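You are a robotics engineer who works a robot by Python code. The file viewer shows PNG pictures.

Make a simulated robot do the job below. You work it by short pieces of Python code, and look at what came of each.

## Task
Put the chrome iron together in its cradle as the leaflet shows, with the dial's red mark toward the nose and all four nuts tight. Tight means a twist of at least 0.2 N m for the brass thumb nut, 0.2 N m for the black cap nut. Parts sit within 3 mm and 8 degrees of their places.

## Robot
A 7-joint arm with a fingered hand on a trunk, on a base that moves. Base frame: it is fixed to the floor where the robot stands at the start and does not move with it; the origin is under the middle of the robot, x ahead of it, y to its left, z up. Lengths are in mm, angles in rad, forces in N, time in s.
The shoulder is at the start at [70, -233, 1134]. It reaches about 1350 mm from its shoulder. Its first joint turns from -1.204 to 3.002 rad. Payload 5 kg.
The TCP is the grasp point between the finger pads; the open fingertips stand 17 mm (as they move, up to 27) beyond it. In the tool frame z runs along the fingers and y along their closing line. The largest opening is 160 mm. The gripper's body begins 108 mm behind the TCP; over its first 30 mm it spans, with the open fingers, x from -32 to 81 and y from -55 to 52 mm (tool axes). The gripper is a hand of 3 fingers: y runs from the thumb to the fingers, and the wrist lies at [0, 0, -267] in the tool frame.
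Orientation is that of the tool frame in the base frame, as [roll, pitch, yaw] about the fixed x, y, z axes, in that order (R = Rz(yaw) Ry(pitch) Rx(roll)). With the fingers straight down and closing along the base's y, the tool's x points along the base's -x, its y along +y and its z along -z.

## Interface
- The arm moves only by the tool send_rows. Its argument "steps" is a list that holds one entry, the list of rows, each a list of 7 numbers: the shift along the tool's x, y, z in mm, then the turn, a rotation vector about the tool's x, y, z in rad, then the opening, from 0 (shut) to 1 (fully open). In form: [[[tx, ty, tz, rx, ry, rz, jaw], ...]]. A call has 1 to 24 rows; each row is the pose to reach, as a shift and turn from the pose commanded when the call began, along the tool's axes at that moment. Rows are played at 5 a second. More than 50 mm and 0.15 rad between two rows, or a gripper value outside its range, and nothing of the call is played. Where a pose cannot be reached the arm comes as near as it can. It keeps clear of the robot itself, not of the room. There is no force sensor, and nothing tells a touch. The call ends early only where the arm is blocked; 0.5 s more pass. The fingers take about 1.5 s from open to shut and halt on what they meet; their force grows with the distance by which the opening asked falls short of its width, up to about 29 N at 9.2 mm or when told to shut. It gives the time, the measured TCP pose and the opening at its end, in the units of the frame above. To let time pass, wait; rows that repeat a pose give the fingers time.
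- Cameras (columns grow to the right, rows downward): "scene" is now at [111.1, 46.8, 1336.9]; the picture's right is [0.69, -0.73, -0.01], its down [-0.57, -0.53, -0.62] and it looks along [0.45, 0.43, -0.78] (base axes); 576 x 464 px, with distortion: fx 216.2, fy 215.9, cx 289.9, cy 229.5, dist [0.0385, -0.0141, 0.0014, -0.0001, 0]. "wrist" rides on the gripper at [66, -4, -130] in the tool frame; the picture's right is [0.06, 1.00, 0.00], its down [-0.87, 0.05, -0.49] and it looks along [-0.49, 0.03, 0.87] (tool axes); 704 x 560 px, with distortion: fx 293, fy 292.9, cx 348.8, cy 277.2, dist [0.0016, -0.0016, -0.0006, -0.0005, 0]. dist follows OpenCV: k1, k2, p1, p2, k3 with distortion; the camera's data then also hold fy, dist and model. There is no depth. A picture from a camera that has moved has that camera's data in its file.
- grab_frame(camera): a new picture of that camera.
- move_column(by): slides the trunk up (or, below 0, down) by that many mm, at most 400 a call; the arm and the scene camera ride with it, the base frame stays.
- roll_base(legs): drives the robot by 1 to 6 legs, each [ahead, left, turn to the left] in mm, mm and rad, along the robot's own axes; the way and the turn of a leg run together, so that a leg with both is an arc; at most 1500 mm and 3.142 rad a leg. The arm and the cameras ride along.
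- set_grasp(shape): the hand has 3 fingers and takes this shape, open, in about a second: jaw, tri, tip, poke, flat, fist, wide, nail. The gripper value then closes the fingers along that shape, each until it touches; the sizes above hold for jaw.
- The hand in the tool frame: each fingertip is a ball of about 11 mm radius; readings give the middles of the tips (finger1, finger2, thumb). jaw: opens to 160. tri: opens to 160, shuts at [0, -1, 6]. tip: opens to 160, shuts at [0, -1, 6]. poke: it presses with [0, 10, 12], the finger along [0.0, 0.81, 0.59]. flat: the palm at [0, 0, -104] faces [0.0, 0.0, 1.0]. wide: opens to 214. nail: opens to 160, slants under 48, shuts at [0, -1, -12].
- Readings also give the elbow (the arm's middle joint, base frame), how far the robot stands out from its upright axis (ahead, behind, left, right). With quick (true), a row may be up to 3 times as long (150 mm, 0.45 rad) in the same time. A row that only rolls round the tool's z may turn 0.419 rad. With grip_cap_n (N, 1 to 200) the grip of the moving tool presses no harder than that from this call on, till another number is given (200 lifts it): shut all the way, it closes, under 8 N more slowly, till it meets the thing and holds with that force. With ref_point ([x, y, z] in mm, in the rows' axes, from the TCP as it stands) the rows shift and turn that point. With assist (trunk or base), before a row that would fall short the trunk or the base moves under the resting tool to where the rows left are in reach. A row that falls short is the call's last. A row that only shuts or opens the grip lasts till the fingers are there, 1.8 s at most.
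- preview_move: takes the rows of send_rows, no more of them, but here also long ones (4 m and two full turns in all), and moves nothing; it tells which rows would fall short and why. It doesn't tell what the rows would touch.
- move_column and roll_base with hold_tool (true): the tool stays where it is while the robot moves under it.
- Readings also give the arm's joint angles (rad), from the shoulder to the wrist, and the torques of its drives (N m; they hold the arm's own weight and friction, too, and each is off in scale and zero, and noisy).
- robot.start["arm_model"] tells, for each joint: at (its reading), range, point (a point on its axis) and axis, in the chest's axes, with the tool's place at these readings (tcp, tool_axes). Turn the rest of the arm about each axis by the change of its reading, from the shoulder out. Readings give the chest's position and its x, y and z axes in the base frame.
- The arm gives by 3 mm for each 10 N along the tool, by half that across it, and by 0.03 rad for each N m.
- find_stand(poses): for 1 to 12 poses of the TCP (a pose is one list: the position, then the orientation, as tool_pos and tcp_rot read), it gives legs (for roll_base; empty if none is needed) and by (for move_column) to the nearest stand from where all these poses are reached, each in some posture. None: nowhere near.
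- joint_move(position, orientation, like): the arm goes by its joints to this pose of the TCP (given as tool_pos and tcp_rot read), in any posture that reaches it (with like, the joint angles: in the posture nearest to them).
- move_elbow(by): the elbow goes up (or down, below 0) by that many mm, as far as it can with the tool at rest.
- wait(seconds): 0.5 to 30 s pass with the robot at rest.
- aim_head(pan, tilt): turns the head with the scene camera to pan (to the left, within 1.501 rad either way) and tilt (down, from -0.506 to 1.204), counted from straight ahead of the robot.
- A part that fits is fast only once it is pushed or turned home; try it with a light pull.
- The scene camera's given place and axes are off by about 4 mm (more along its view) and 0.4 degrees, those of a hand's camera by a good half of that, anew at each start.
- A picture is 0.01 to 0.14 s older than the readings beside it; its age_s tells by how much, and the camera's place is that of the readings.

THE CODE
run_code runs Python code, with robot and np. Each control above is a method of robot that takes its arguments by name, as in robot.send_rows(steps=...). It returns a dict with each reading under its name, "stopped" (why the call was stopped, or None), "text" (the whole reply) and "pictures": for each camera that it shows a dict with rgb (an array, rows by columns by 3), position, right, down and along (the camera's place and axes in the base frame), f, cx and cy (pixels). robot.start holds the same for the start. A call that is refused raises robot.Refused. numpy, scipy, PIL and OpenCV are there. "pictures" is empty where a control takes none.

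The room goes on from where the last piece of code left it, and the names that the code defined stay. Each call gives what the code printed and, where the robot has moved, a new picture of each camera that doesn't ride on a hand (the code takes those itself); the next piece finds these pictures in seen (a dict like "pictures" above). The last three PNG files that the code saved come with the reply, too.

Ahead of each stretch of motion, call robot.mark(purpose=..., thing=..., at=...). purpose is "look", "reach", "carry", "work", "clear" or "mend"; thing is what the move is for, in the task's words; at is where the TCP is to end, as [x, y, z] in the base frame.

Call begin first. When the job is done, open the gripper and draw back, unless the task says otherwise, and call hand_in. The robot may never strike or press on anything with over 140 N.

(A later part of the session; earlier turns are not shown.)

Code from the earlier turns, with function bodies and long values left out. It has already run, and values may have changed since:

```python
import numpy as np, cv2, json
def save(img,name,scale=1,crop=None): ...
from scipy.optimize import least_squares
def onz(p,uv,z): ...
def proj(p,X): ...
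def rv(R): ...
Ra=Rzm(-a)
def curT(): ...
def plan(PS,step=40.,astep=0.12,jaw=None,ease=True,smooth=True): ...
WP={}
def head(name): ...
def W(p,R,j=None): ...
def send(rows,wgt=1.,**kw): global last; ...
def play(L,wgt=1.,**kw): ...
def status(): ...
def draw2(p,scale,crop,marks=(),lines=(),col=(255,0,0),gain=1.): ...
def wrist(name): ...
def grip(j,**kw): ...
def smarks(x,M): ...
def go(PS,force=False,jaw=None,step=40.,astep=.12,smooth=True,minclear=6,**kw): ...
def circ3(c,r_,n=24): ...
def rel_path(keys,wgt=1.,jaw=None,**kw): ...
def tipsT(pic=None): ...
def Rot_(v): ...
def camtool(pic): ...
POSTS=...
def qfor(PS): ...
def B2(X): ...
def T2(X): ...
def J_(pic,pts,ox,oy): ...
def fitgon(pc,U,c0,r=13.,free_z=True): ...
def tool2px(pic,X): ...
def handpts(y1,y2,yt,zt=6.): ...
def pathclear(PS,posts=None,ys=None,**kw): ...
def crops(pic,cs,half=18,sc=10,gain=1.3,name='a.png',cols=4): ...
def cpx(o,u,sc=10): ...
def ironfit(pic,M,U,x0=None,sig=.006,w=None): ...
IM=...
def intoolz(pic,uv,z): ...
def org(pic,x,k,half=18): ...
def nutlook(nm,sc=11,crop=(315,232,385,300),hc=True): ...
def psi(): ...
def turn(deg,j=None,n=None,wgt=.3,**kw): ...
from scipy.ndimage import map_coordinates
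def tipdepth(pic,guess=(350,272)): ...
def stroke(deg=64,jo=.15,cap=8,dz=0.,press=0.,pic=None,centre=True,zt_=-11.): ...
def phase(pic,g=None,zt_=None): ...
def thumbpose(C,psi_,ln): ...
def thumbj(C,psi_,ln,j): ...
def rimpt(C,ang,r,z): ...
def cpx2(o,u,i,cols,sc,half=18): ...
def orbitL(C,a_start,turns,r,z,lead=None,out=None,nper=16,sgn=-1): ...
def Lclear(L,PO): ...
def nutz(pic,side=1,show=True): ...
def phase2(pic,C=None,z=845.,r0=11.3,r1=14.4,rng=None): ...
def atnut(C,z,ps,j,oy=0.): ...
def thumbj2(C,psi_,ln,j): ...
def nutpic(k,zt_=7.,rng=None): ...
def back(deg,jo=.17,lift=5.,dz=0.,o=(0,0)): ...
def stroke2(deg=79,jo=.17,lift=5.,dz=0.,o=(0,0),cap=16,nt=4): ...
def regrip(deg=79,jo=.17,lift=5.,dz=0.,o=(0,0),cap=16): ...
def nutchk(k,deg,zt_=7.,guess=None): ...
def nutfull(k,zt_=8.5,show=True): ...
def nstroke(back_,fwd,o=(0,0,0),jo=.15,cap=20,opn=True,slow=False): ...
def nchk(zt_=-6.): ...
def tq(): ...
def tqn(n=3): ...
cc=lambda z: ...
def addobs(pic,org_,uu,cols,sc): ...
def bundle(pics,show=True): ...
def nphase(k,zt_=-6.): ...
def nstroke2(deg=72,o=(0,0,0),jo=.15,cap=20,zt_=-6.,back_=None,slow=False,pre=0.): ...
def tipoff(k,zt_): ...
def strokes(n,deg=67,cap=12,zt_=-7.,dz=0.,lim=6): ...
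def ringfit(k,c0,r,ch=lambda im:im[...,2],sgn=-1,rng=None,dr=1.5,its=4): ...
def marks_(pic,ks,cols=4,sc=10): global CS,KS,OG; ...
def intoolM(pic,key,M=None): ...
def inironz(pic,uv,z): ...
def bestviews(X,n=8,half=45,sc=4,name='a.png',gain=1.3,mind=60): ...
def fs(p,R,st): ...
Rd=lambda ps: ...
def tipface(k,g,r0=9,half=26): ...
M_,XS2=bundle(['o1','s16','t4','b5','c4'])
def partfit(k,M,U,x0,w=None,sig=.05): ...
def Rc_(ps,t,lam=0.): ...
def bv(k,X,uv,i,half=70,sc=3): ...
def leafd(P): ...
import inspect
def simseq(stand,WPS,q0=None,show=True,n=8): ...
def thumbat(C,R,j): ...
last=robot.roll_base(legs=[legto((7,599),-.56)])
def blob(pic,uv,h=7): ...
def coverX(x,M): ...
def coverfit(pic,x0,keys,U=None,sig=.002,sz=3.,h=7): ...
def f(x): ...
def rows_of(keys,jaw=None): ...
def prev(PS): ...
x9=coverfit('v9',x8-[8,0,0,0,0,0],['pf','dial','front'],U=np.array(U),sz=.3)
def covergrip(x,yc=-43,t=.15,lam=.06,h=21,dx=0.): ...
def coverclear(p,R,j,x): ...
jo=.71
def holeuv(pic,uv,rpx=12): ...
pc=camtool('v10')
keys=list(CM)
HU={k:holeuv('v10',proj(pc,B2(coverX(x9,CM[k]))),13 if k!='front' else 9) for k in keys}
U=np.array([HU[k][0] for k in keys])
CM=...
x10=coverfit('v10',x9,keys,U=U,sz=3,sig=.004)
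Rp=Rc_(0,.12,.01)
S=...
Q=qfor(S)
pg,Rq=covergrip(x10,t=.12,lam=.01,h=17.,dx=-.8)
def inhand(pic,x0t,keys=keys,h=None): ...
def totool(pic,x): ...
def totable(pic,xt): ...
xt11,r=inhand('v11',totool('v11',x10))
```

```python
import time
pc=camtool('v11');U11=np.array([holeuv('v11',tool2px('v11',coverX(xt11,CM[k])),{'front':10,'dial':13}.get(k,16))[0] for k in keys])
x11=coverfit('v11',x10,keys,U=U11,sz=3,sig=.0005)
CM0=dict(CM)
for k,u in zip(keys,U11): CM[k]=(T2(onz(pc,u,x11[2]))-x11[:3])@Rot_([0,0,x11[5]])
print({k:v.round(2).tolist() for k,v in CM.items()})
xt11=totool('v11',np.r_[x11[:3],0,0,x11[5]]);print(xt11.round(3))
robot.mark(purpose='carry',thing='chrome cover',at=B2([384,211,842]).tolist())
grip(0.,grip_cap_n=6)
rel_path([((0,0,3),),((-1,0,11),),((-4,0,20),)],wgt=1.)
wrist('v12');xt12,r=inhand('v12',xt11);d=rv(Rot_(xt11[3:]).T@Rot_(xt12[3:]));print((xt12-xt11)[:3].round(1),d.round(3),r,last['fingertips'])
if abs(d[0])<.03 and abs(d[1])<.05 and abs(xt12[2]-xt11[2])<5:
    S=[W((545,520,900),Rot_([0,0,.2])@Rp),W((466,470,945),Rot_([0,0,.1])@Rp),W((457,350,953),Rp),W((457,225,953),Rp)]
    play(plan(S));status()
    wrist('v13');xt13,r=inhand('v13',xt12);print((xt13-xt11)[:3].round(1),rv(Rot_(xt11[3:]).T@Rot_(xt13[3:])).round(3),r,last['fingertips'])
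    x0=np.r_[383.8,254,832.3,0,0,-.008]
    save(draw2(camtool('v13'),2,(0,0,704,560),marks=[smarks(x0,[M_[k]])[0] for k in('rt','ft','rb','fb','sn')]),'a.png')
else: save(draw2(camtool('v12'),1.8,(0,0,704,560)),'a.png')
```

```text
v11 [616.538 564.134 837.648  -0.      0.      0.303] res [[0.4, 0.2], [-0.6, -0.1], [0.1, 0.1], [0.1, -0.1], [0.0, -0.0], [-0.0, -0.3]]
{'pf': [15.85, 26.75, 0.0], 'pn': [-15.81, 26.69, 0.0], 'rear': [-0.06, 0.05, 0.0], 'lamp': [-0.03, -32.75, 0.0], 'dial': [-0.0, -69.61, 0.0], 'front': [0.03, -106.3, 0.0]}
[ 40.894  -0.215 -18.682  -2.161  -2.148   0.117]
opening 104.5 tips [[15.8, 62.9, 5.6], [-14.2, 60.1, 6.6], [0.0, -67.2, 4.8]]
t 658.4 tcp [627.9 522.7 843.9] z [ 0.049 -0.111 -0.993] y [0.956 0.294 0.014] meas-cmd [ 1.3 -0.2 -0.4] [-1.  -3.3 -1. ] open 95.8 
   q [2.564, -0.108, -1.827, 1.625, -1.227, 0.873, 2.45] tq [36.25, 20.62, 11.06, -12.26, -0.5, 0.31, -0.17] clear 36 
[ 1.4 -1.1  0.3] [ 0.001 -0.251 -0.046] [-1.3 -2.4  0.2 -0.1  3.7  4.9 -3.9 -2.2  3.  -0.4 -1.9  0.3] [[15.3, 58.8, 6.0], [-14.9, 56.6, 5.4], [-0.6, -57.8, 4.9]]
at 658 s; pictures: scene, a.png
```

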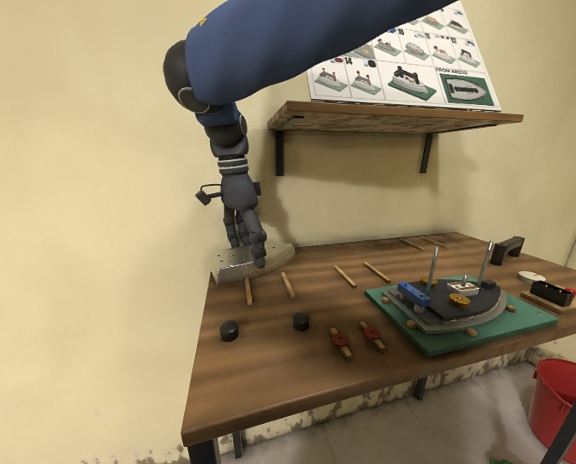

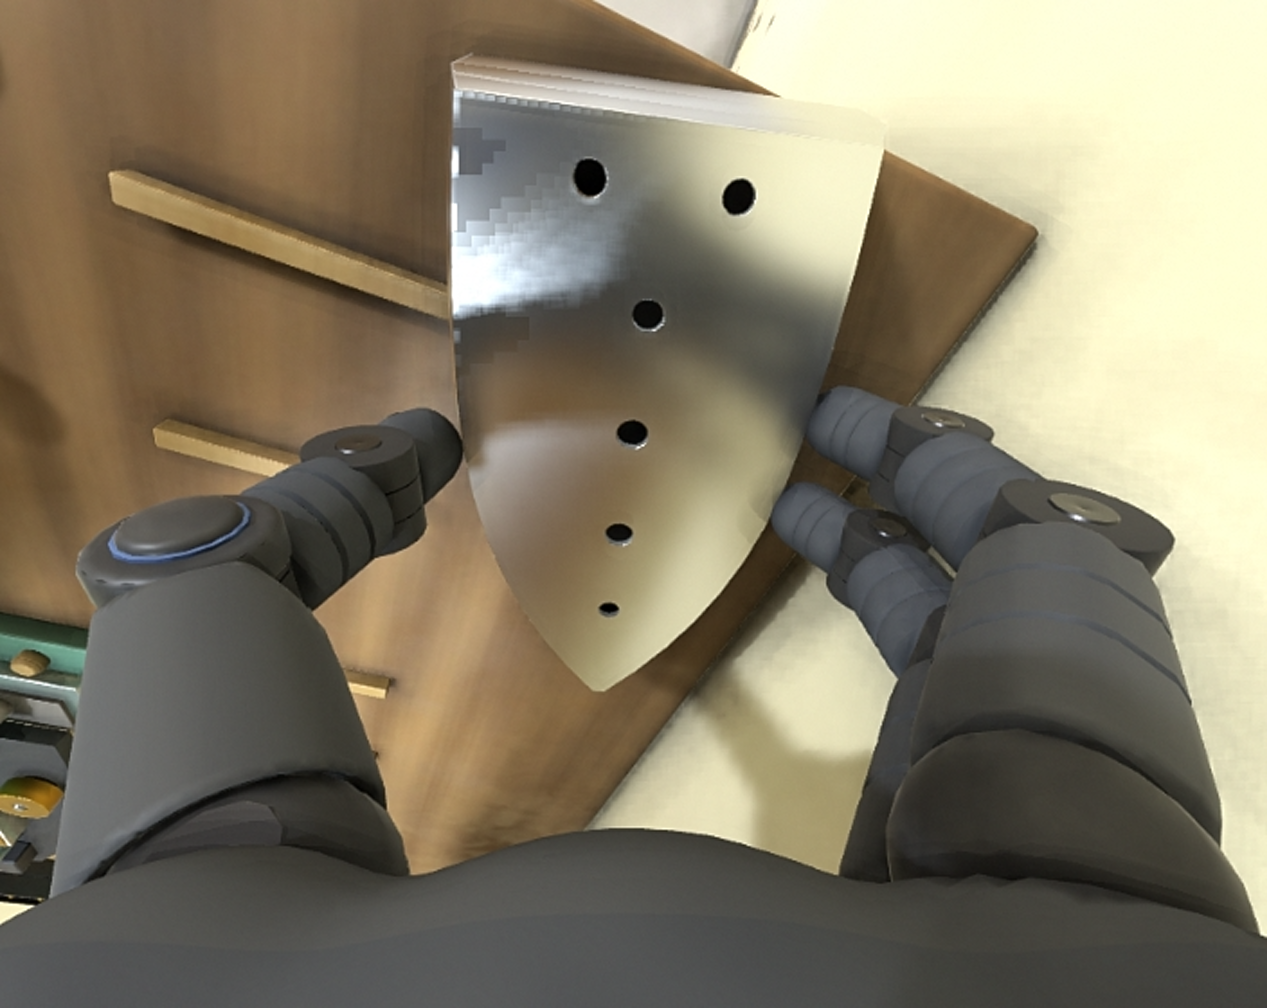

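```python
xt12,r=inhand('v12',totool('v12',np.r_[x11[:3]+[-1,0,0],0,0,x11[5]-.05]));print(totable('v12',xt12).round(3),r)
xt12,r=inhand('v12',xt12);x12=totable('v12',xt12);print(x12.round(3),r,tipsT().round(1))
wrist('v12b');xt,r=inhand('v12b',xt12);print(totable('v12b',xt).round(3),r,last['fingertips'])
```

```text
[618.385 563.003 838.481   0.014  -0.019   0.252] [-0.  -0.1  0.  -0.   0.   0.1 -0.   0.  -0.  -0.2 -0.   0.1]
[618.379 563.    838.47    0.015  -0.024   0.252] [-0.  -0.   0.  -0.  -0.   0.1 -0.   0.   0.  -0.2  0.   0.1] [[680.  553.8 836.9]
 [686.6 524.6 841.2]
 [573.1 504.6 838.3]]
[618.379 562.997 838.459   0.015  -0.026   0.252] [-0.  -0.   0.  -0.  -0.   0.1 -0.   0.   0.  -0.2  0.   0.1] [[15.3, 58.8, 6.0], [-14.9, 56.6, 5.4], [-0.6, -57.8, 4.9]]
at 658 s; pictures: none, as the robot has not moved
```

```python
x12=np.r_[x12[0],x12[1],837.6,0,0,x12[5]]
pg,Rq=covergrip(x12,t=.12,lam=.01,h=17.,dx=-.3);jo=.70;print(pg,coverclear(pg,Rq,jo,x12))
robot.mark(purpose='mend',thing='chrome cover',at=B2(pg).tolist())
p0,R0=curT();p0=T2(p0);R0=Ra.T@R0
L=[W(p0+[0,0,-1.5],R0,.66),W(p0+[0,0,-2],R0,jo),W(p0*.8+pg*.2,R0,jo),W(p0*.45+pg*.55,Rq,jo),W(p0*.1+pg*.9,Rq,jo),W(pg,Rq,jo)]
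play(L,grip_cap_n=8);status()
wrist('v13');xt13,r=inhand('v13',totool('v13',x12));print(totable('v13',xt13).round(3),r,tipsT().round(1))
send([[0,0,0,0,0,0,.55]]*2+[[0,0,0,0,0,0,.55]],grip_cap_n=8);print(last['clock'],last['opening'],last['fingertips'])
wrist('v14');xt14,r=inhand('v14',xt13);print(totable('v14',xt14).round(3),r,tipsT().round(1))
save(draw2(camtool('v14'),1.5,(0,0,704,560)),'a.png')
```

```text
[628.591 521.968 824.257] (np.float64(3.1), np.float64(715.8), np.float64(805.8))
t 660.8 tcp [627.1 521.6 823.9] z [ 0.03  -0.11  -0.994] y [0.969 0.246 0.003] meas-cmd [-0.2 -0.4 -0.6] [ 2.9  4.9 -4.5] open 112.2 
   q [2.534, -0.11, -1.829, 1.639, -1.223, 0.857, 2.51] tq [36.44, 21.26, 12.19, -12.32, -0.21, -0.3, -0.08] clear 22 
[618.43  563.194 837.407   0.006  -0.003   0.243] [ 0.1 -0.1 -0.   0.1 -0.1  0.1  0.  -0.  -0.  -0.2 -0.   0.2] [[688.6 551.8 815.6]
 [694.1 522.3 819.7]
 [560.9 504.9 818.7]]
662.1 100.8 [[15.1, 63.1, 5.4], [-15.3, 59.6, 6.1], [0.2, -61.1, 5.1]]
[618.623 563.227 837.558   0.005   0.005   0.24 ] [ 0.1 -0.  -0.   0.  -0.1  0.1  0.   0.  -0.1 -0.2  0.   0.1] [[685.3 551.1 817. ]
 [689.3 520.9 819.7]
 [568.5 506.2 818.7]]
at 662 s; pictures: scene, a.png
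```

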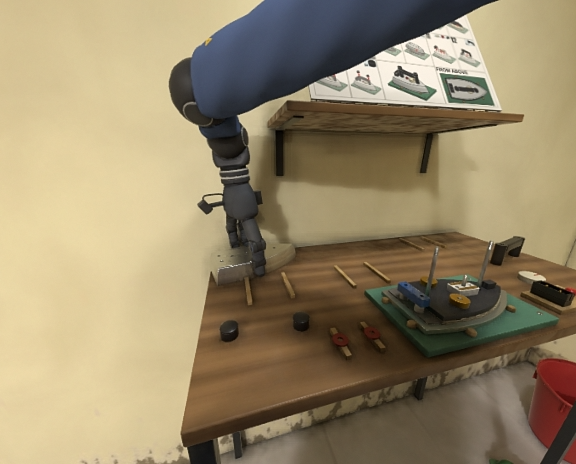

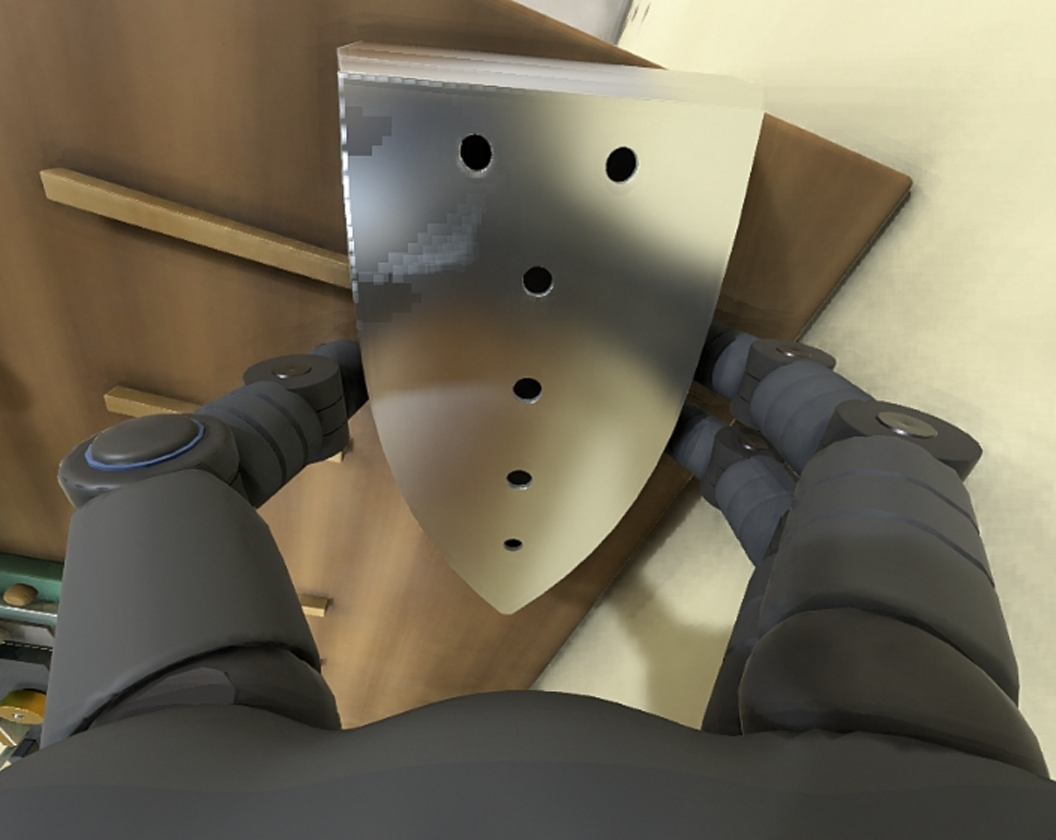

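```python
robot.mark(purpose='carry',thing='chrome cover',at=B2([384,211,842]).tolist())
rel_path([((0,0,3),),((-1,0,11),),((-4,0,20),)],wgt=1.)
wrist('v15');xt15,r=inhand('v15',xt14);d=rv(Rot_(xt14[3:]).T@Rot_(xt15[3:]));print((xt15-xt14)[:3].round(1),d.round(3),r,last['fingertips'])
if abs(d[0])<.03 and abs(d[1])<.05 and abs(xt15[2]-xt14[2])<4 and abs(r).max()<1:
    S=[W((545,520,900),Rot_([0,0,.17])@Rp),W((466,470,945),Rot_([0,0,.08])@Rp),W((457,350,953),Rp),W((457,225,953),Rp)]
    play(plan(S));status()
    wrist('v16');xt16,r=inhand('v16',xt15);print((xt16-xt14)[:3].round(1),rv(Rot_(xt14[3:]).T@Rot_(xt16[3:])).round(3),r,last['fingertips'])
    x0=np.r_[383.8,254,832.3,0,0,-.008]
    save(draw2(camtool('v16'),2,(0,0,704,560),marks=[smarks(x0,[M_[k]])[0] for k in('rt','ft','rb','fb','sn')]),'a.png')
else: save(draw2(camtool('v15'),1.8,(0,0,704,560)),'a.png')
```

```text
t 663.2 tcp [624.2 522.7 844.7] z [ 0.034 -0.108 -0.994] y [0.969 0.246 0.007] meas-cmd [0.8 0.7 0.2] [ 4.3  0.8 -3.3] open 99.0 
   q [2.567, -0.108, -1.836, 1.625, -1.223, 0.892, 2.492] tq [35.83, 21.41, 11.13, -13.23, -0.54, 0.31, -0.1] clear 37 
[ 0.3  0.3 -3.2] [ 0.072 -0.226 -0.004] [ 3.8 -3.   4.   2.7 -8.8  1.6 -4.4 -2.5  4.3  2.2  0.4 -1.1] [[14.9, 61.9, 6.2], [-14.6, 58.9, 6.0], [-0.4, -58.7, 4.8]]
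at 663 s; pictures: scene, a.png
```

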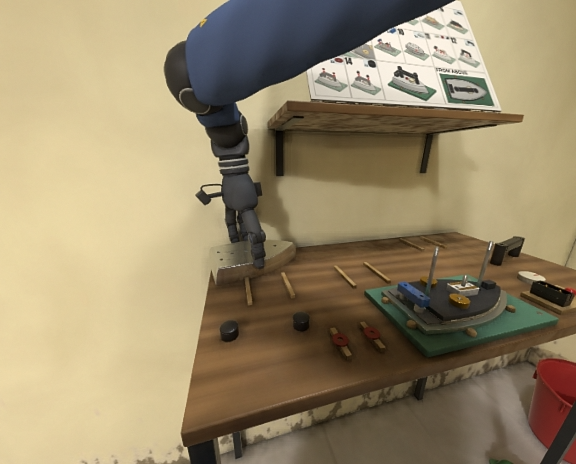

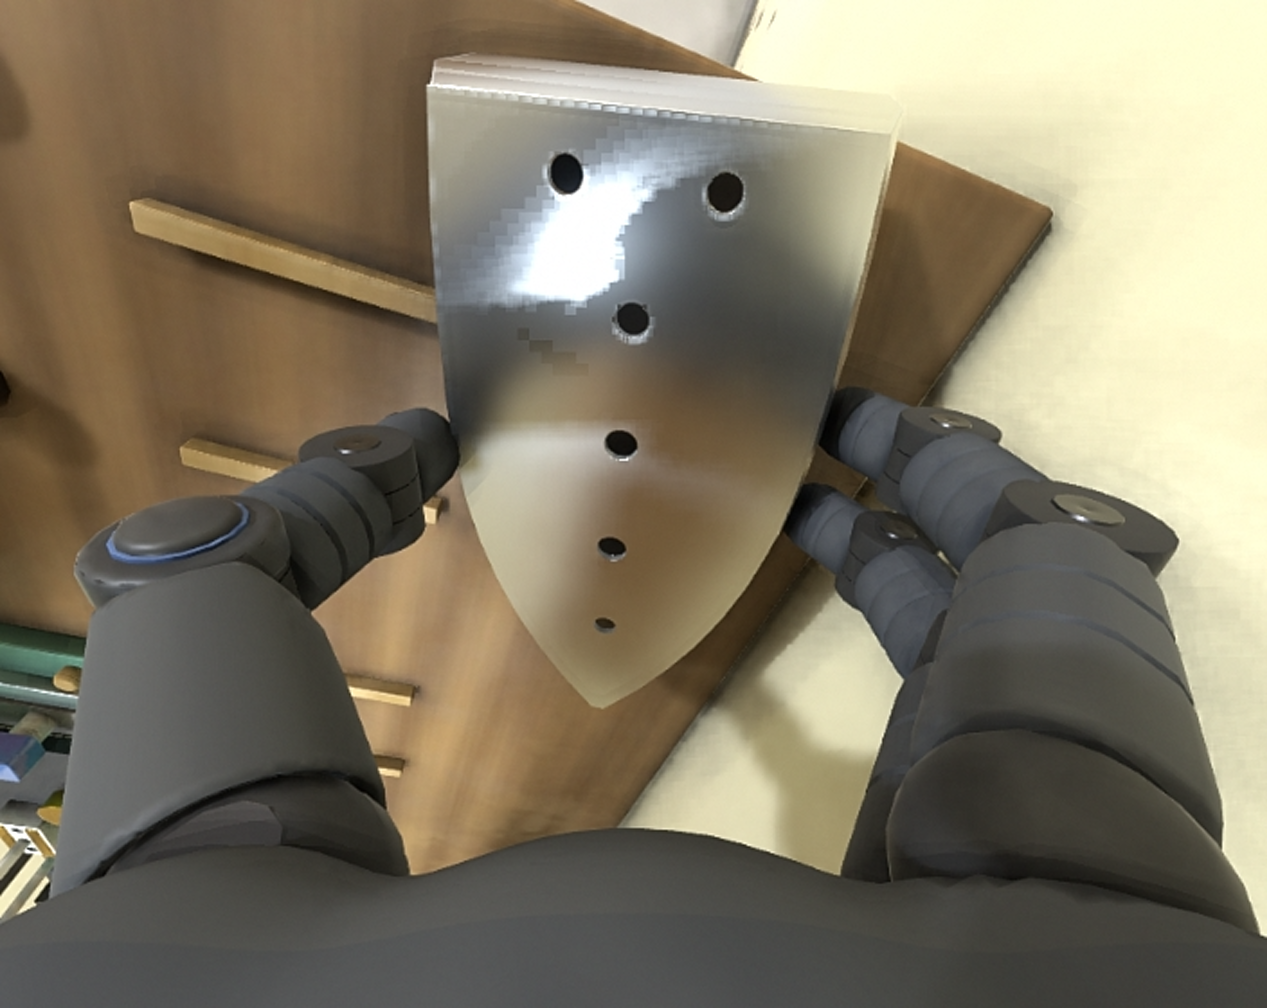

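```python
def fitU(pic,U,x0t,keys=keys):
    P=WP[pic];M=np.array([CM[k] for k in keys]);pc=camtool(pic);f=lambda x:(proj(pc,coverX(x,M)@P['tR'].T+P['tp'])-U).ravel()/.3
    o=least_squares(lambda x:np.r_[f(x),(x[3:]-x0t[3:])/.3],x0t);return o.x,(f(o.x)*.3).round(1)
def darkholes(pic):
    """the six holes as dark blobs inside the cover, ordered as keys"""
    im=WP[pic]['rgb'].astype(float).mean(2);sm=cv2.GaussianBlur(im,(0,0),1);bg=cv2.morphologyEx(sm.astype(np.float32),cv2.MORPH_CLOSE,cv2.getStructuringElement(cv2.MORPH_ELLIPSE,(33,33)))
    m=((bg-sm)>.38*bg)&((bg-sm)>18);m[:,:275]=0;m[:,440:]=0;m[420:]=0;m[:60]=0
    n,lab,st,ce=cv2.connectedComponentsWithStats(m.astype(np.uint8));return [(c,s[4]) for c,s in zip(ce[1:],st[1:]) if 15<s[4]<700 and s[4]>.55*s[2]*s[3] and s[2]<32 and s[3]<34 and .6<s[2]/s[3]<2.2]
def inhand2(pic,x0t):
    B=np.array([c for c,s in darkholes(pic)]);P0=np.array([tool2px(pic,coverX(x0t,CM[k])) for k in keys]);i=np.linalg.norm(B[None]-P0[:,None],axis=2).argmin(1)
    U=np.array([holeuv(pic,u,{'front':10,'dial':13}.get(k,16))[0] for k,u in zip(keys,B[i])]);return fitU(pic,U,x0t)
t0=time.time();xt15,r=inhand2('v15',xt14);print(time.time()-t0);x15=totable('v15',xt15);print(x15.round(3),r)
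print((xt15-xt14)[:3].round(1),rv(Rot_(xt14[3:]).T@Rot_(xt15[3:])).round(3))
for pic,xt in(('v14',xt14),('v15',xt15)): print(((WP[pic]['tips']-xt[:3])@Rot_(xt[3:])+[0,0,36.3]).round(1).tolist())
print('rim',coverX(x15,[[-54,-30,-36.3],[54,-30,-36.3],[-48,47,-36.3],[48,47,-36.3],[0,-167,-36.3]]).round(1))
```

```text
0.2746450901031494
[612.619 563.655 847.442   0.028  -0.116   0.225] [ 0.1  0.1 -0.1 -0.1 -0.   0.2  0.1 -0.3  0.  -0.1 -0.   0.2]
[ 1.2 -2.7 10.9] [ 0.007 -0.118 -0.015]
[[61.9, -27.8, 16.2], [58.7, -58.1, 19.1], [-62.1, -43.5, 17.4]]
[[62.1, -27.1, 19.1], [60.2, -56.4, 23.3], [-57.0, -44.9, 35.8]]
rim [[571.1 524.  804.6]
 [675.7 547.9 817.3]
 [559.6 600.3 806.5]
 [652.6 621.6 817.8]
 [654.2 402.4 808.9]]
at 663 s; pictures: none, as the robot has not moved
```

```python
robot.mark(purpose='mend',thing='chrome cover',at=(curT()[0]+B2([4,0,-21])).tolist())
rel_path([((2.5,0,-4),),((4,0,-11),),((4.5,0,-17),),((4.5,0,-21),)],grip_cap_n=4)
wrist('v16');xt16,r=inhand2('v16',xt14);x16=totable('v16',xt16);print(x16.round(3),r,last['fingertips'])
print(((WP['v16']['tips']-xt16[:3])@Rot_(xt16[3:])+[0,0,36.3]).round(1).tolist())
save(draw2(camtool('v16'),1.5,(0,0,704,560)),'a.png')
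```

```text
t 664.5 tcp [627.9 522.6 824.8] z [ 0.034 -0.112 -0.993] y [0.97  0.244 0.006] meas-cmd [-0.   0.5  1.2] [ 0.1  0.7 -5. ] open 100.1 
   q [2.539, -0.115, -1.834, 1.635, -1.218, 0.859, 2.512] tq [33.3, 19.41, 11.31, -9.82, 0.07, 0.2, -0.07] clear 24 
[618.758 564.898 837.086   0.006   0.001   0.214] [ 0.1 -0.  -0.   0.  -0.   0.1  0.  -0.   0.  -0.2 -0.1  0.2] [[14.9, 61.9, 6.2], [-14.6, 58.9, 6.0], [-0.4, -62.0, 5.1]]
[[61.4, -27.3, 16.6], [59.4, -56.6, 20.5], [-61.9, -46.4, 18.9]]
at 664 s; pictures: scene, a.png
```

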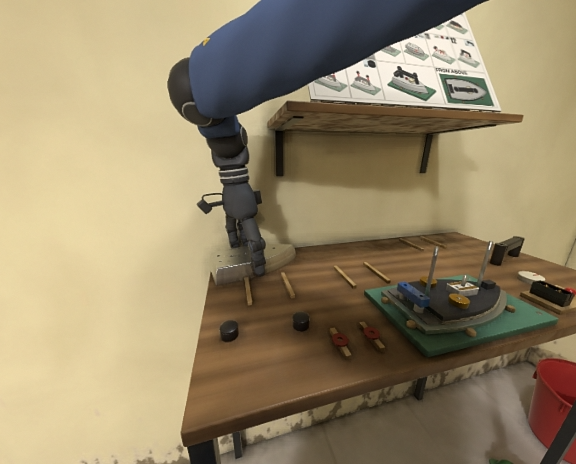

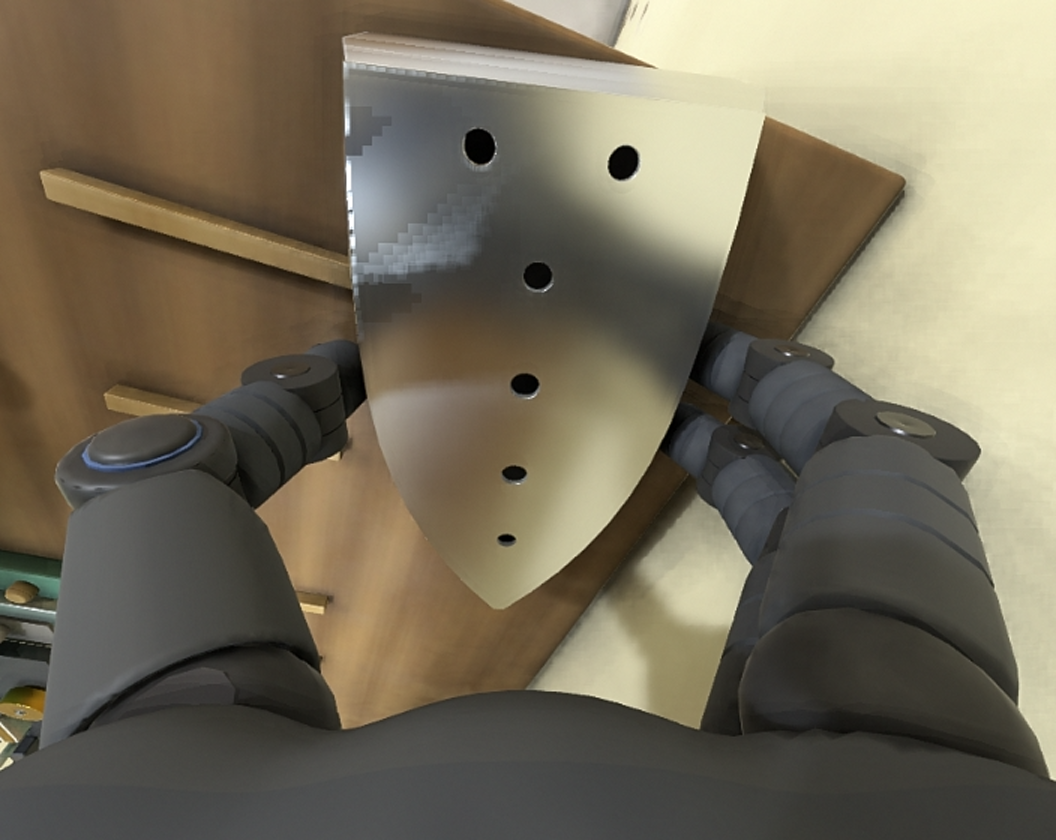

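```python
rel_path([((0,0,0),None,None,.665),((0,0,0),None,None,.665),((.3,.8,-2),(0,0,-.015),None,.665),((.3,.8,-2),(0,0,-.015),None,.5),((.3,.8,-2),(0,0,-.015),None,.5),((.3,.8,-2),(0,0,-.015),None,.5)],grip_cap_n=20)
def hts(pic,xt): return ((WP[pic]['tips']-xt[:3])@Rot_(xt[3:])+[0,0,36.3]).round(1).tolist()
wrist('v17');xt17,r=inhand2('v17',xt16);print(hts('v17',xt17),r)
robot.mark(purpose='carry',thing='chrome cover',at=B2([384,211,842]).tolist())
rel_path([((0,0,3),),((0,0,9),),((0,0,14),)],wgt=1.);t1=time.time()
wrist('v18');xt18,r=inhand2('v18',xt17);print(hts('v18',xt18),r)
d=rv(Rot_(xt17[3:]).T@Rot_(xt18[3:]));print((xt18-xt17)[:3].round(2),d.round(3))
if abs(d[0])<.025 and abs(d[1])<.025 and abs(xt18[2]-xt17[2])<2.5 and abs(r).max()<1:
    S=[W((600,521,872),Rot_([0,0,.2])@Rp),W((535,515,905),Rot_([0,0,.15])@Rp),W((466,465,945),Rot_([0,0,.08])@Rp),W((457,350,953),Rp),W((457,225,953),Rp)]
    play(plan(S));status()
    wrist('v19');xt19,r=inhand2('v19',xt18);print(hts('v19',xt19),(xt19-xt17)[:3].round(1),rv(Rot_(xt17[3:]).T@Rot_(xt19[3:])).round(3),r)
    x0=np.r_[383.8,254,832.3,0,0,-.008]
    save(draw2(camtool('v19'),2,(0,0,704,560),marks=[smarks(x0,[M_[k]])[0] for k in('rt','ft','rb','fb','sn')]),'a.png')
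else: save(draw2(camtool('v18'),1.8,(0,0,704,560)),'a.png')
```

```text
t 666.8 tcp [628.7 522.3 821. ] z [ 0.033 -0.111 -0.993] y [0.972 0.234 0.007] meas-cmd [ 0.4 -0.6 -0.5] [ 1.3  0.  -0.8] open 98.1 
   q [2.532, -0.113, -1.831, 1.639, -1.22, 0.853, 2.527] tq [34.67, 22.04, 11.88, -11.64, -0.06, -0.33, -0.13] clear 21 
[[59.9, -26.9, 11.8], [59.2, -56.4, 16.0], [-62.1, -45.1, 15.6]] [ 0.1  0.  -0.1  0.   0.   0.1  0.  -0.  -0.  -0.3  0.   0.2]
t 667.9 tcp [627.7 522.6 835.2] z [ 0.033 -0.11  -0.993] y [0.971 0.239 0.006] meas-cmd [-0.6 -0.2 -0.3] [1.9 1.1 3.8] open 97.5 
   q [2.548, -0.113, -1.831, 1.621, -1.234, 0.874, 2.505] tq [36.0, 21.11, 12.09, -12.42, -0.33, -0.12, -0.06] clear 29 
[[60.0, -26.8, 11.7], [59.2, -56.3, 15.7], [-62.0, -45.0, 16.1]] [ 0.  -0.   0.1  0.1 -0.1 -0.1 -0.   0.1 -0.   0.1  0.  -0.1]
[ 0.07 -0.22  0.35] [-0.006 -0.006  0.001]
t 671.6 tcp [458.4 225.  952.9] z [ 0.014 -0.123 -0.992] y [ 1.    -0.004  0.014] meas-cmd [ 0.7 -0.2 -0.3] [-1.3 -3.2 -0.7] open 97.4 
   q [2.843, 0.321, -2.147, 1.866, -1.33, 1.007, 2.29] tq [29.75, 0.48, 10.11, -14.31, -0.43, -0.22, 0.0] clear 20 
[[56.5, -27.8, 30.1], [52.7, -57.7, 24.9], [-66.5, -37.0, 28.1]] [ 0.5  1.5 26.5] [-0.33   0.01   0.076] [-15.9  -3.3   7.8   5.6   4.2 -12.3   8.9 -16.3   7.4  53.1 -13.  -25.7]
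at 672 s; pictures: scene, a.png
```

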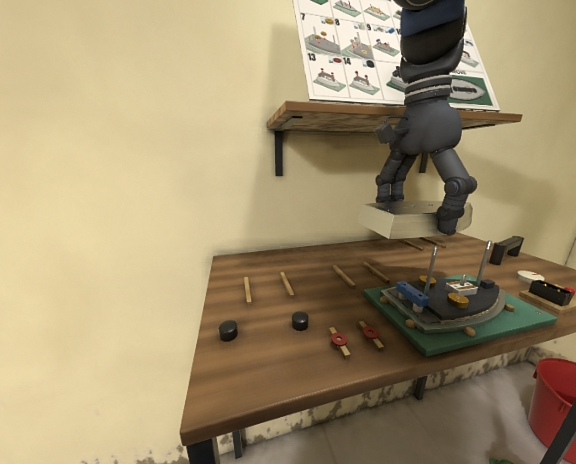

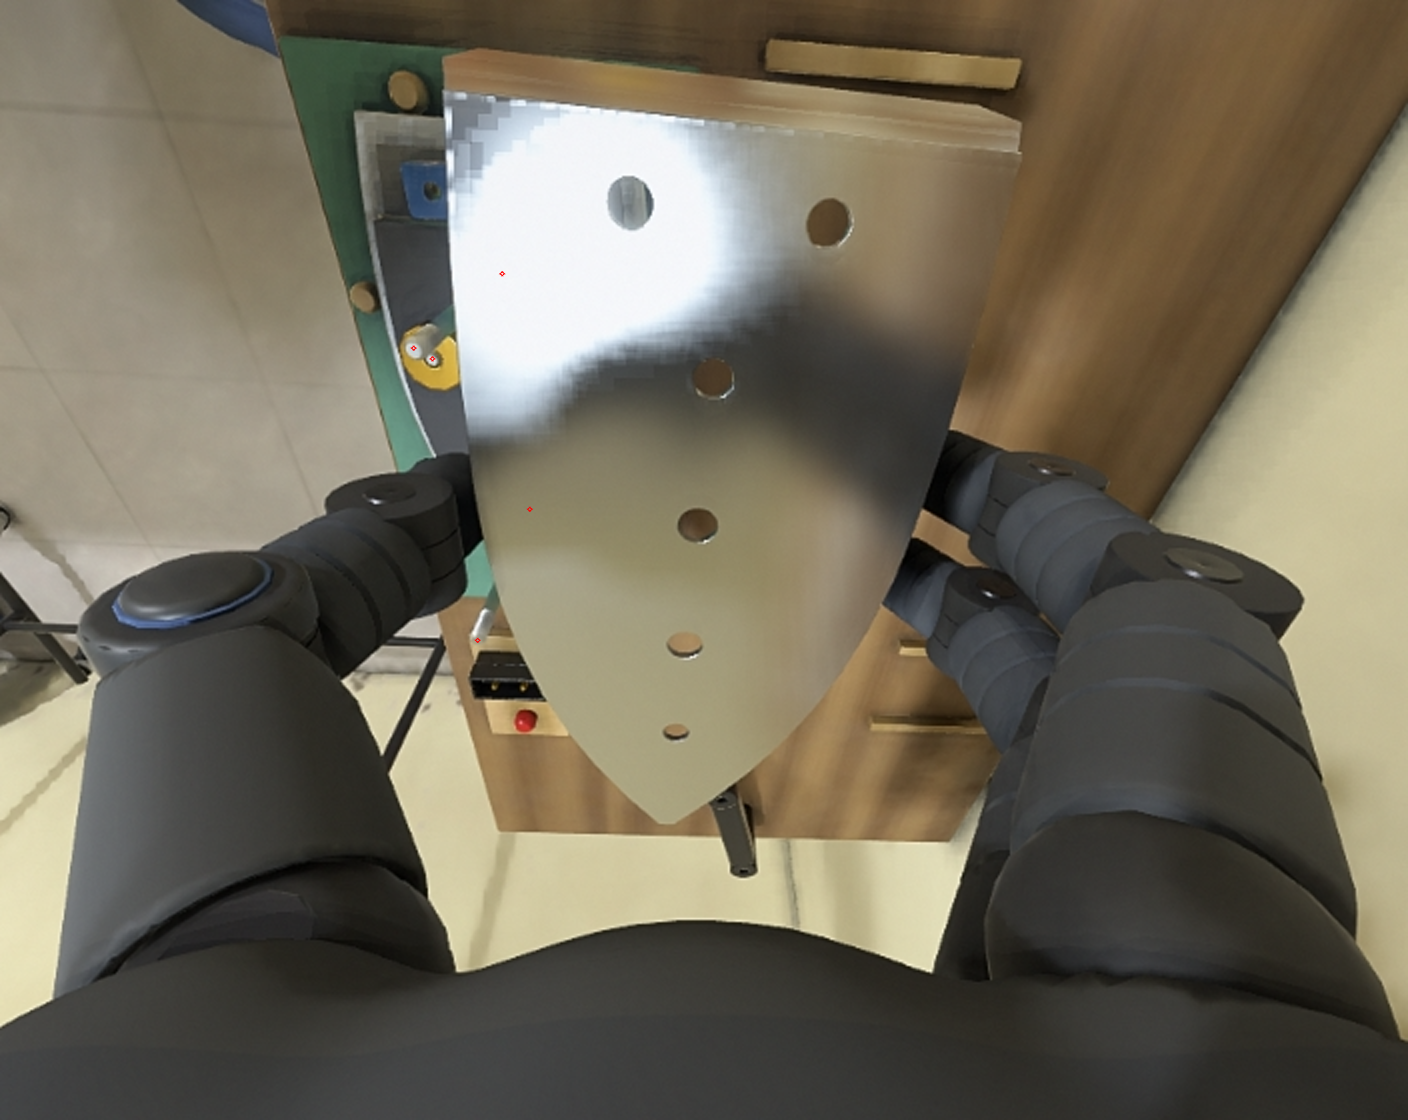

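```python
def edgeuv(pic,uv,rx,ry):
    """hole centre by the strongest colour edge near a given ellipse"""
    im=WP[pic]['rgb'].astype(float);u=np.array(uv,float);T=np.radians(np.arange(0,360,10))
    for it in range(2):
        s=np.arange(.75,1.3,.02);X=u[0]+rx*np.cos(T)[:,None]*s;Y=u[1]+ry*np.sin(T)[:,None]*s
        g=np.sqrt(sum(np.gradient(map_coordinates(im[...,c],[Y,X],order=1),axis=1)**2 for c in range(3)));w=np.clip(g-g.max(1,keepdims=True)*.6,0,None)+1e-9;r=(w*s).sum(1)/w.sum(1)
        A=np.c_[np.ones(36),np.cos(T),np.sin(T),np.cos(2*T),np.sin(2*T)];co=np.linalg.lstsq(A,r,rcond=None)[0];u=u+[co[1]*rx,co[2]*ry]
    return u
RX=[(11,12.5),(11,13),(10,10),(10,8.5),(8.7,6.3),(6,4)]
U=np.array([edgeuv('v19',(np.array(u)+.5)/2-.5,*r) for u,r in zip([(829,222),(630,203),(714,378),(697,524),(684,644),(676,731)],RX)])
U18=np.array([tool2px('v18',coverX(xt18,CM[k])) for k in keys]);print((U-U18).round(1).tolist())
xt19,r=fitU('v19',U,xt18);print(hts('v19',xt19),(xt19-xt17)[:3].round(2),rv(Rot_(xt17[3:]).T@Rot_(xt19[3:])).round(3),r);print(totable('v19',xt19).round(3))
pc=camtool('v19');ims=[]
for k in('rt','ft','tn','sn'):
    X=smarks(x0,[M_[k]])[0];u=np.round(proj(pc,X)).astype(int);print(k,proj(pc,X).round(1),u-15);ims.append(draw2(pc,12,(u[0]-15,u[1]-15,u[0]+15,u[1]+15),marks=[X]))
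save(np.hstack(ims),'a.png')
```

```text
[[-0.3, -0.3], [-0.8, -0.0], [-0.0, 0.3], [-0.1, 0.7], [-0.3, 0.6], [-0.1, -0.2]]
[[61.3, -27.1, 14.0], [59.5, -57.1, 18.8], [-60.8, -45.3, 12.4]] [ 0.1  -0.31 -0.56] [0.001 0.044 0.   ] [ 0.2 -0.1 -0.   0.2 -0.2  0.1 -0.1 -0.2  0.2 -0.2 -0.1  0.2]
[459.097 267.757 969.308   0.001   0.026  -0.028]
rt [206.4 173.5] [191 159]
ft [238.4 319.6] [223 305]
tn [216.1  94. ] [201  79]
sn [215.8 178.9] [201 164]
at 672 s; pictures: a.png
```

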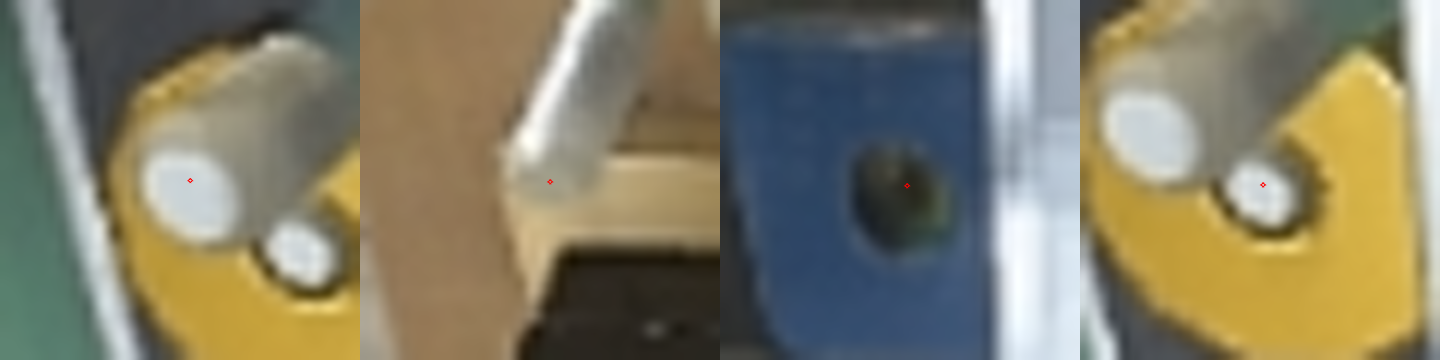

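```python
cp=lambda o,u,i:np.array(o)+(np.array([u[0]-360*i,u[1]])+.5)/12-.5
Ui=[cp((191,159),(189,196),0),cp((223,305),(551,173),1),cp((201,79),(901,200),2),cp((201,164),(1261,192),3),(355.5/2-.25,111/2-.25)]
xi=ironfit('v19',[M_['rt'],M_['ft'],(-15.6,27.7,16),M_['sn'],(-48.8,46.8,-13.5)],Ui,x0=x0,w=[1,.7,.5,1,.5])
tips19=T2(smarks(xi,[M_['rt'],M_['ft']]));print(tips19.round(2))
# in-hand pose with the roll held near its earlier value
def fitU2(pic,U,xr,sig=.006,ks=keys):
    P=WP[pic];M=np.array([CM[k] for k in ks]);pc=camtool(pic);f=lambda x:(proj(pc,coverX(x,M)@P['tR'].T+P['tp'])-U).ravel()/.4
    o=least_squares(lambda x:np.r_[f(x),rv(Rot_(xr[3:]).T@Rot_(x[3:]))/np.array([.02,sig,.03])],xr);return o.x,(f(o.x)*.4).round(1)
xt19,r=fitU2('v19',U,xt18);print(totable('v19',xt19).round(3),r)
def poseforcover(xt,rear,yaw,tilt=(0,0)):
    Rcov=Rot_([tilt[0],tilt[1],0])@Rot_([0,0,yaw]);R=Rcov@Rot_(xt[3:]).T;return np.array(rear)-R@(xt[:3]+Rot_(xt[3:])@CM['rear']),R
ax=tips19[0]-tips19[1];yawi=np.arctan2(-ax[0],ax[1]);print(yawi)
pA,RA=poseforcover(xt19,[*tips19[0][:2],965],yawi);pB,RB=poseforcover(xt19,[*tips19[0][:2],tips19[0][2]+5.5],yawi);print(pA,pB)
L=pathclear([W(pA+[12,2,2],RA),W(pA,RA),W(pB,RB)],posts={q:POSTS[q] for q in('rear','front')},step=25)
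print([np.round(T2(p_),0).tolist() for p_,R_,j_ in L])
```

```text
v19 iron [383.178 253.093 830.958   0.002  -0.002  -0.008] res [[0.1, -0.1], [-0.3, 0.2], [-0.0, 0.3], [0.2, -0.1], [-0.6, 0.1]]
[[383.04 252.88 920.6 ]
 [382.2  146.88 920.35]]
[459.043 267.726 969.161  -0.001  -0.023  -0.026] [ 0.3  0.2 -0.1 -0.  -0.3  0.1 -0.1 -0.2  0.2 -0.3  0.   0.3]
-0.007953380933317836
[382.881 210.108 948.7  ] [382.881 210.108 909.801]
{'rear': (26.8, 36, 0)}
rows 6 err 0.0 clear min 29 end 99 q end [ 2.87  0.46 -2.12  2.07 -1.31  0.97  2.37] | every row is in reach
[[447.0, 222.0, 953.0], [424.0, 218.0, 952.0], [402.0, 213.0, 951.0], [383.0, 210.0, 947.0], [383.0, 210.0, 927.0], [383.0, 210.0, 910.0]]
at 672 s; pictures: scene
```

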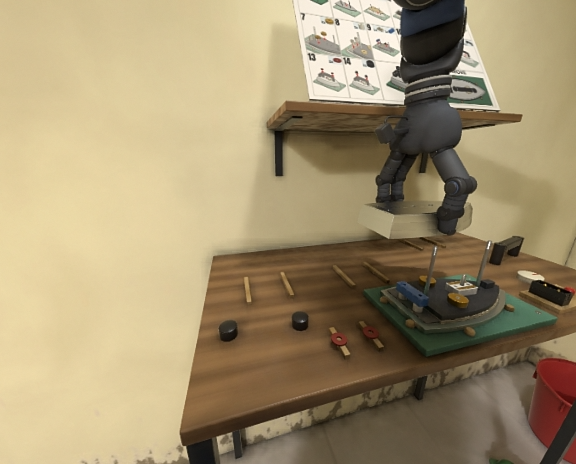

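```python
x17=totable('v17',xt17);xr=totool('v17',np.r_[x17[:3],0,0,x17[5]]);print(x17.round(3))
xt19,r=fitU2('v19',U,xr,sig=.003);print(totable('v19',xt19).round(3),r)
pA,RA=poseforcover(xt19,[*tips19[0][:2],966],yawi);pB,RB=poseforcover(xt19,[*tips19[0][:2],tips19[0][2]+5.5],yawi)
play(plan([W(pA+[10,2,2],RA),W(pA+[0,0,-4],RA),W(pB,RB)],step=22));status()
wrist('v20');head('h47')
U20=np.array([edgeuv('v20',u,*r) for u,r in zip(U,RX)]);xt20,r=fitU2('v20',U20,xt19,sig=.003);x20=totable('v20',xt20);print(x20.round(3),r,coverX(x20,[CM['rear'],CM['front']]).round(2))
ims=[];pc=camtool('v20')
for k,t in zip(('rear','front'),tips19):
    u=np.round(U20[keys.index(k)]).astype(int);ims.append(draw2(pc,14,(u[0]-20,u[1]-20,u[0]+20,u[1]+20),lines=[B2(circ3(t,2.2))]))
save(np.hstack(ims),'a.png')
```

```text
[619.742 563.807 837.157   0.007  -0.009   0.212]
[459.06  267.732 969.19   -0.001  -0.008  -0.027] [ 0.2  0.1 -0.1  0.  -0.3  0.1 -0.1 -0.2  0.2 -0.3 -0.   0.3]
t 673.3 tcp [382.6 209.  910.6] z [ 0.006 -0.124 -0.992] y [1.    0.018 0.004] meas-cmd [ 0.  -1.1  0.4] [-2.7 -0.4  1.6] open 97.4 
   q [2.876, 0.461, -2.126, 2.075, -1.293, 0.963, 2.372] tq [25.87, -4.95, 11.61, -13.75, -0.19, -0.25, -0.06] clear 103 
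[382.485 251.771 927.02   -0.      0.003  -0.004] [ 0.2 -0.1 -0.2  0.1  0.   0.3  0.1 -0.4 -0.2 -0.3  0.1  0.3] [[382.43 251.82 927.02]
 [382.07 145.47 927.05]]
at 673 s; pictures: scene, a.png
```

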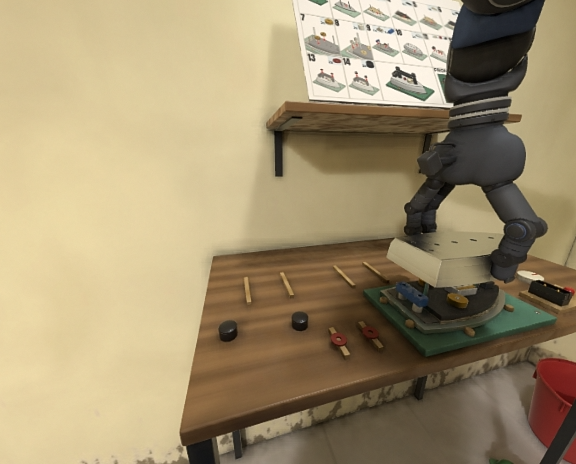

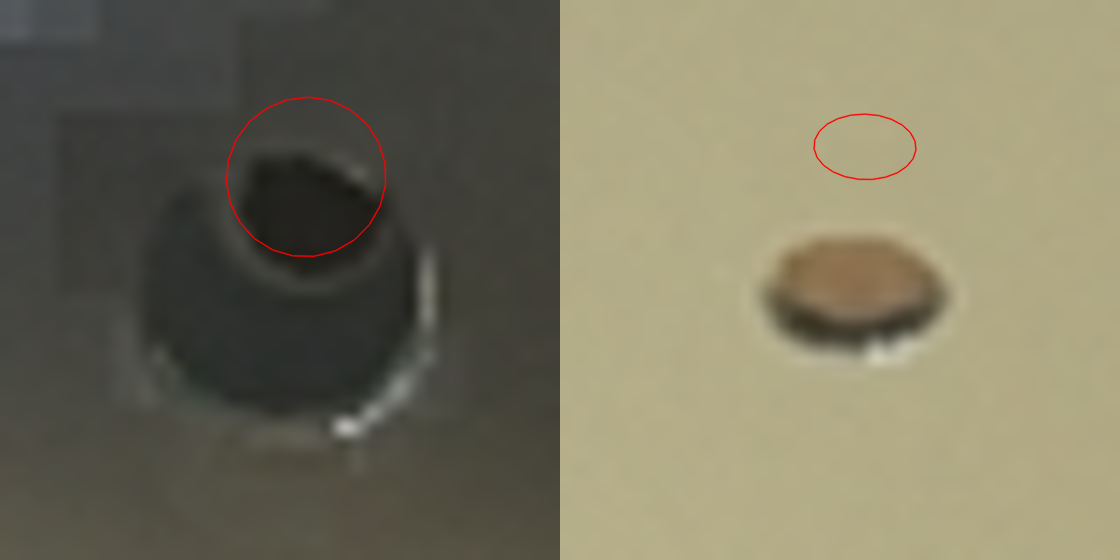

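```python
rel_path([((.5,.55,-1.5),(0,0,-.003)),((.5,.55,-6),(0,0,-.003)),((.5,.55,-13),(0,0,-.003))])
wrist('v21')
save(draw2(camtool('v21'),3.2,(200,10,530,430)),'a.png')
```

```text
t 674.3 tcp [383.1 210.2 897.3] z [ 0.006 -0.122 -0.993] y [1.    0.018 0.004] meas-cmd [-0.1 -0.3  0.1] [-0.6 -0.3  4.3] open 97.3 
   q [2.855, 0.469, -2.114, 2.096, -1.281, 0.941, 2.402] tq [27.37, -4.58, 11.56, -13.53, -0.19, -0.29, -0.01] clear 101
at 674 s; pictures: scene, a.png
```

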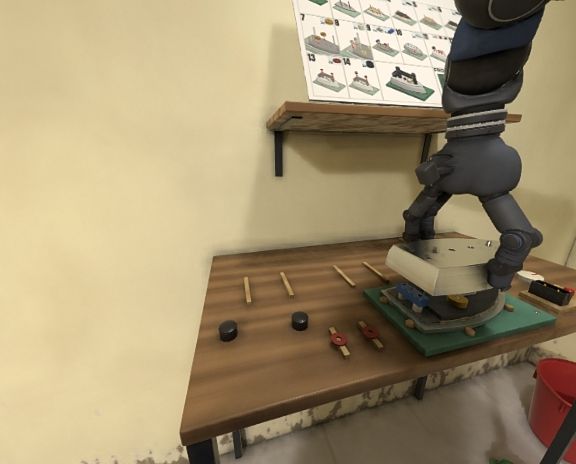

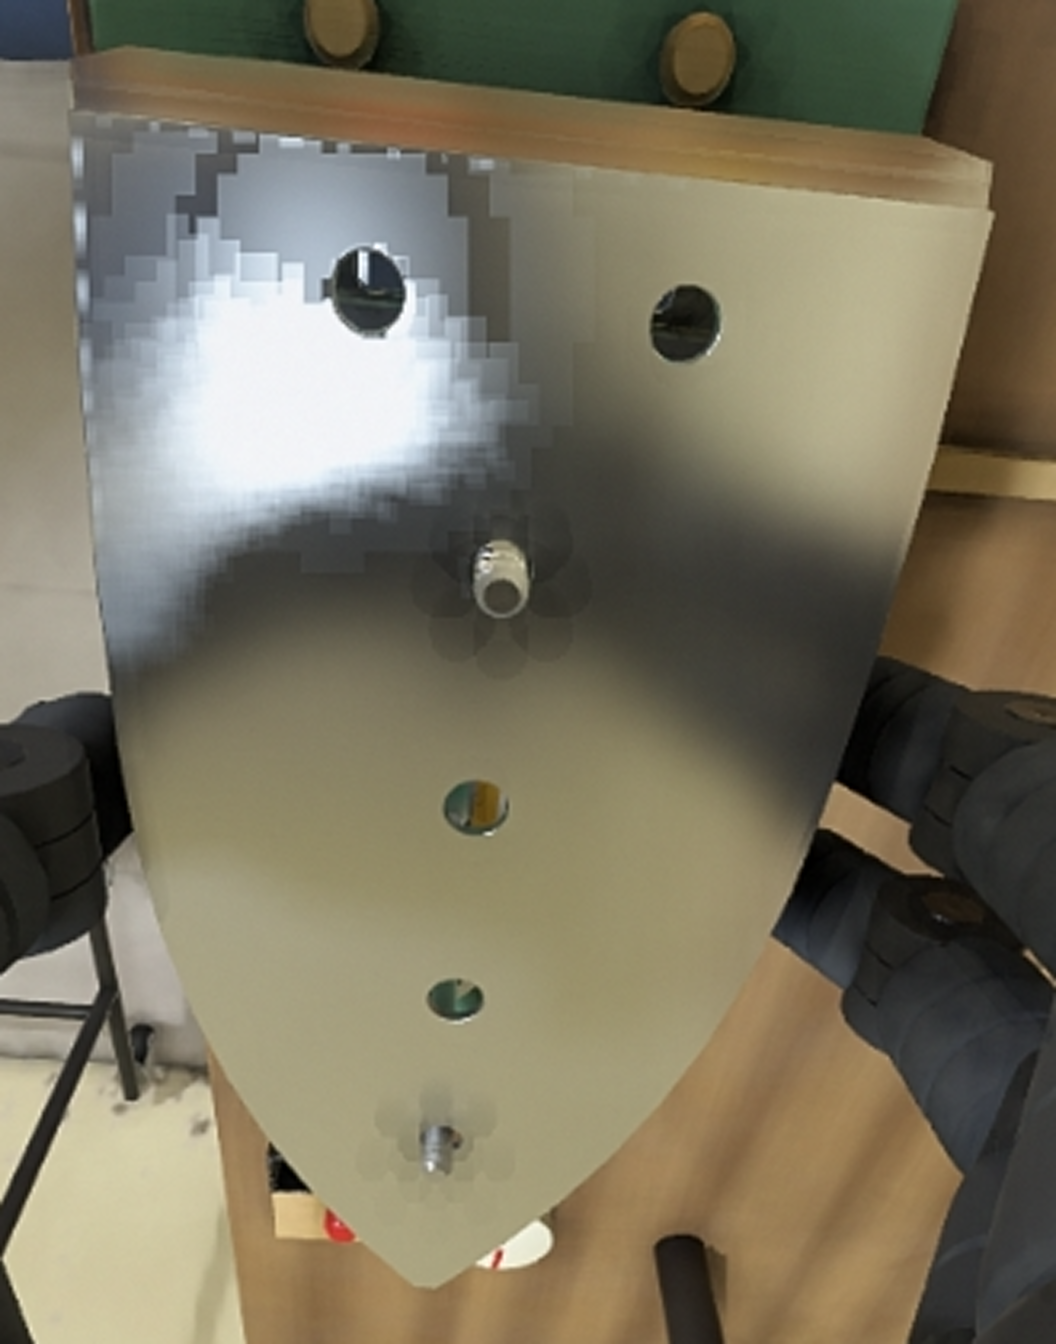

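```python
rs=(383,252.4,900)
rel_path([((0,0,-6),(0,0,-.001),rs),((-.1,0,-20),(0,0,-.003),rs),((-.25,0,-34),(0,0,-.005),rs),((-.4,0,-45),(0,0,-.005),rs),((-.5,0,-52),(0,0,-.005),rs),((-.5,0,-56.5),(0,0,-.005),rs),((-.5,0,-59.5),(0,0,-.005),rs)])
wrist('v22');head('h48')
save(draw2(camtool('v22'),3.2,(200,10,530,430)),'a.png');save(draw2(WP['h48'],6,(350,215,576,365)),'b.png')
```

```text
t 676.1 tcp [382.3 211.2 841.7] z [ 0.008 -0.121 -0.993] y [1.    0.009 0.007] meas-cmd [-0.1  0.6  3.8] [ 0.6 -3.4  0.9] open 97.1 
   q [2.787, 0.501, -2.094, 2.183, -1.218, 0.85, 2.522] tq [21.93, -7.08, 8.93, -8.0, 0.15, 0.46, -0.02] clear 104
at 676 s; pictures: scene, a.png, b.png
```

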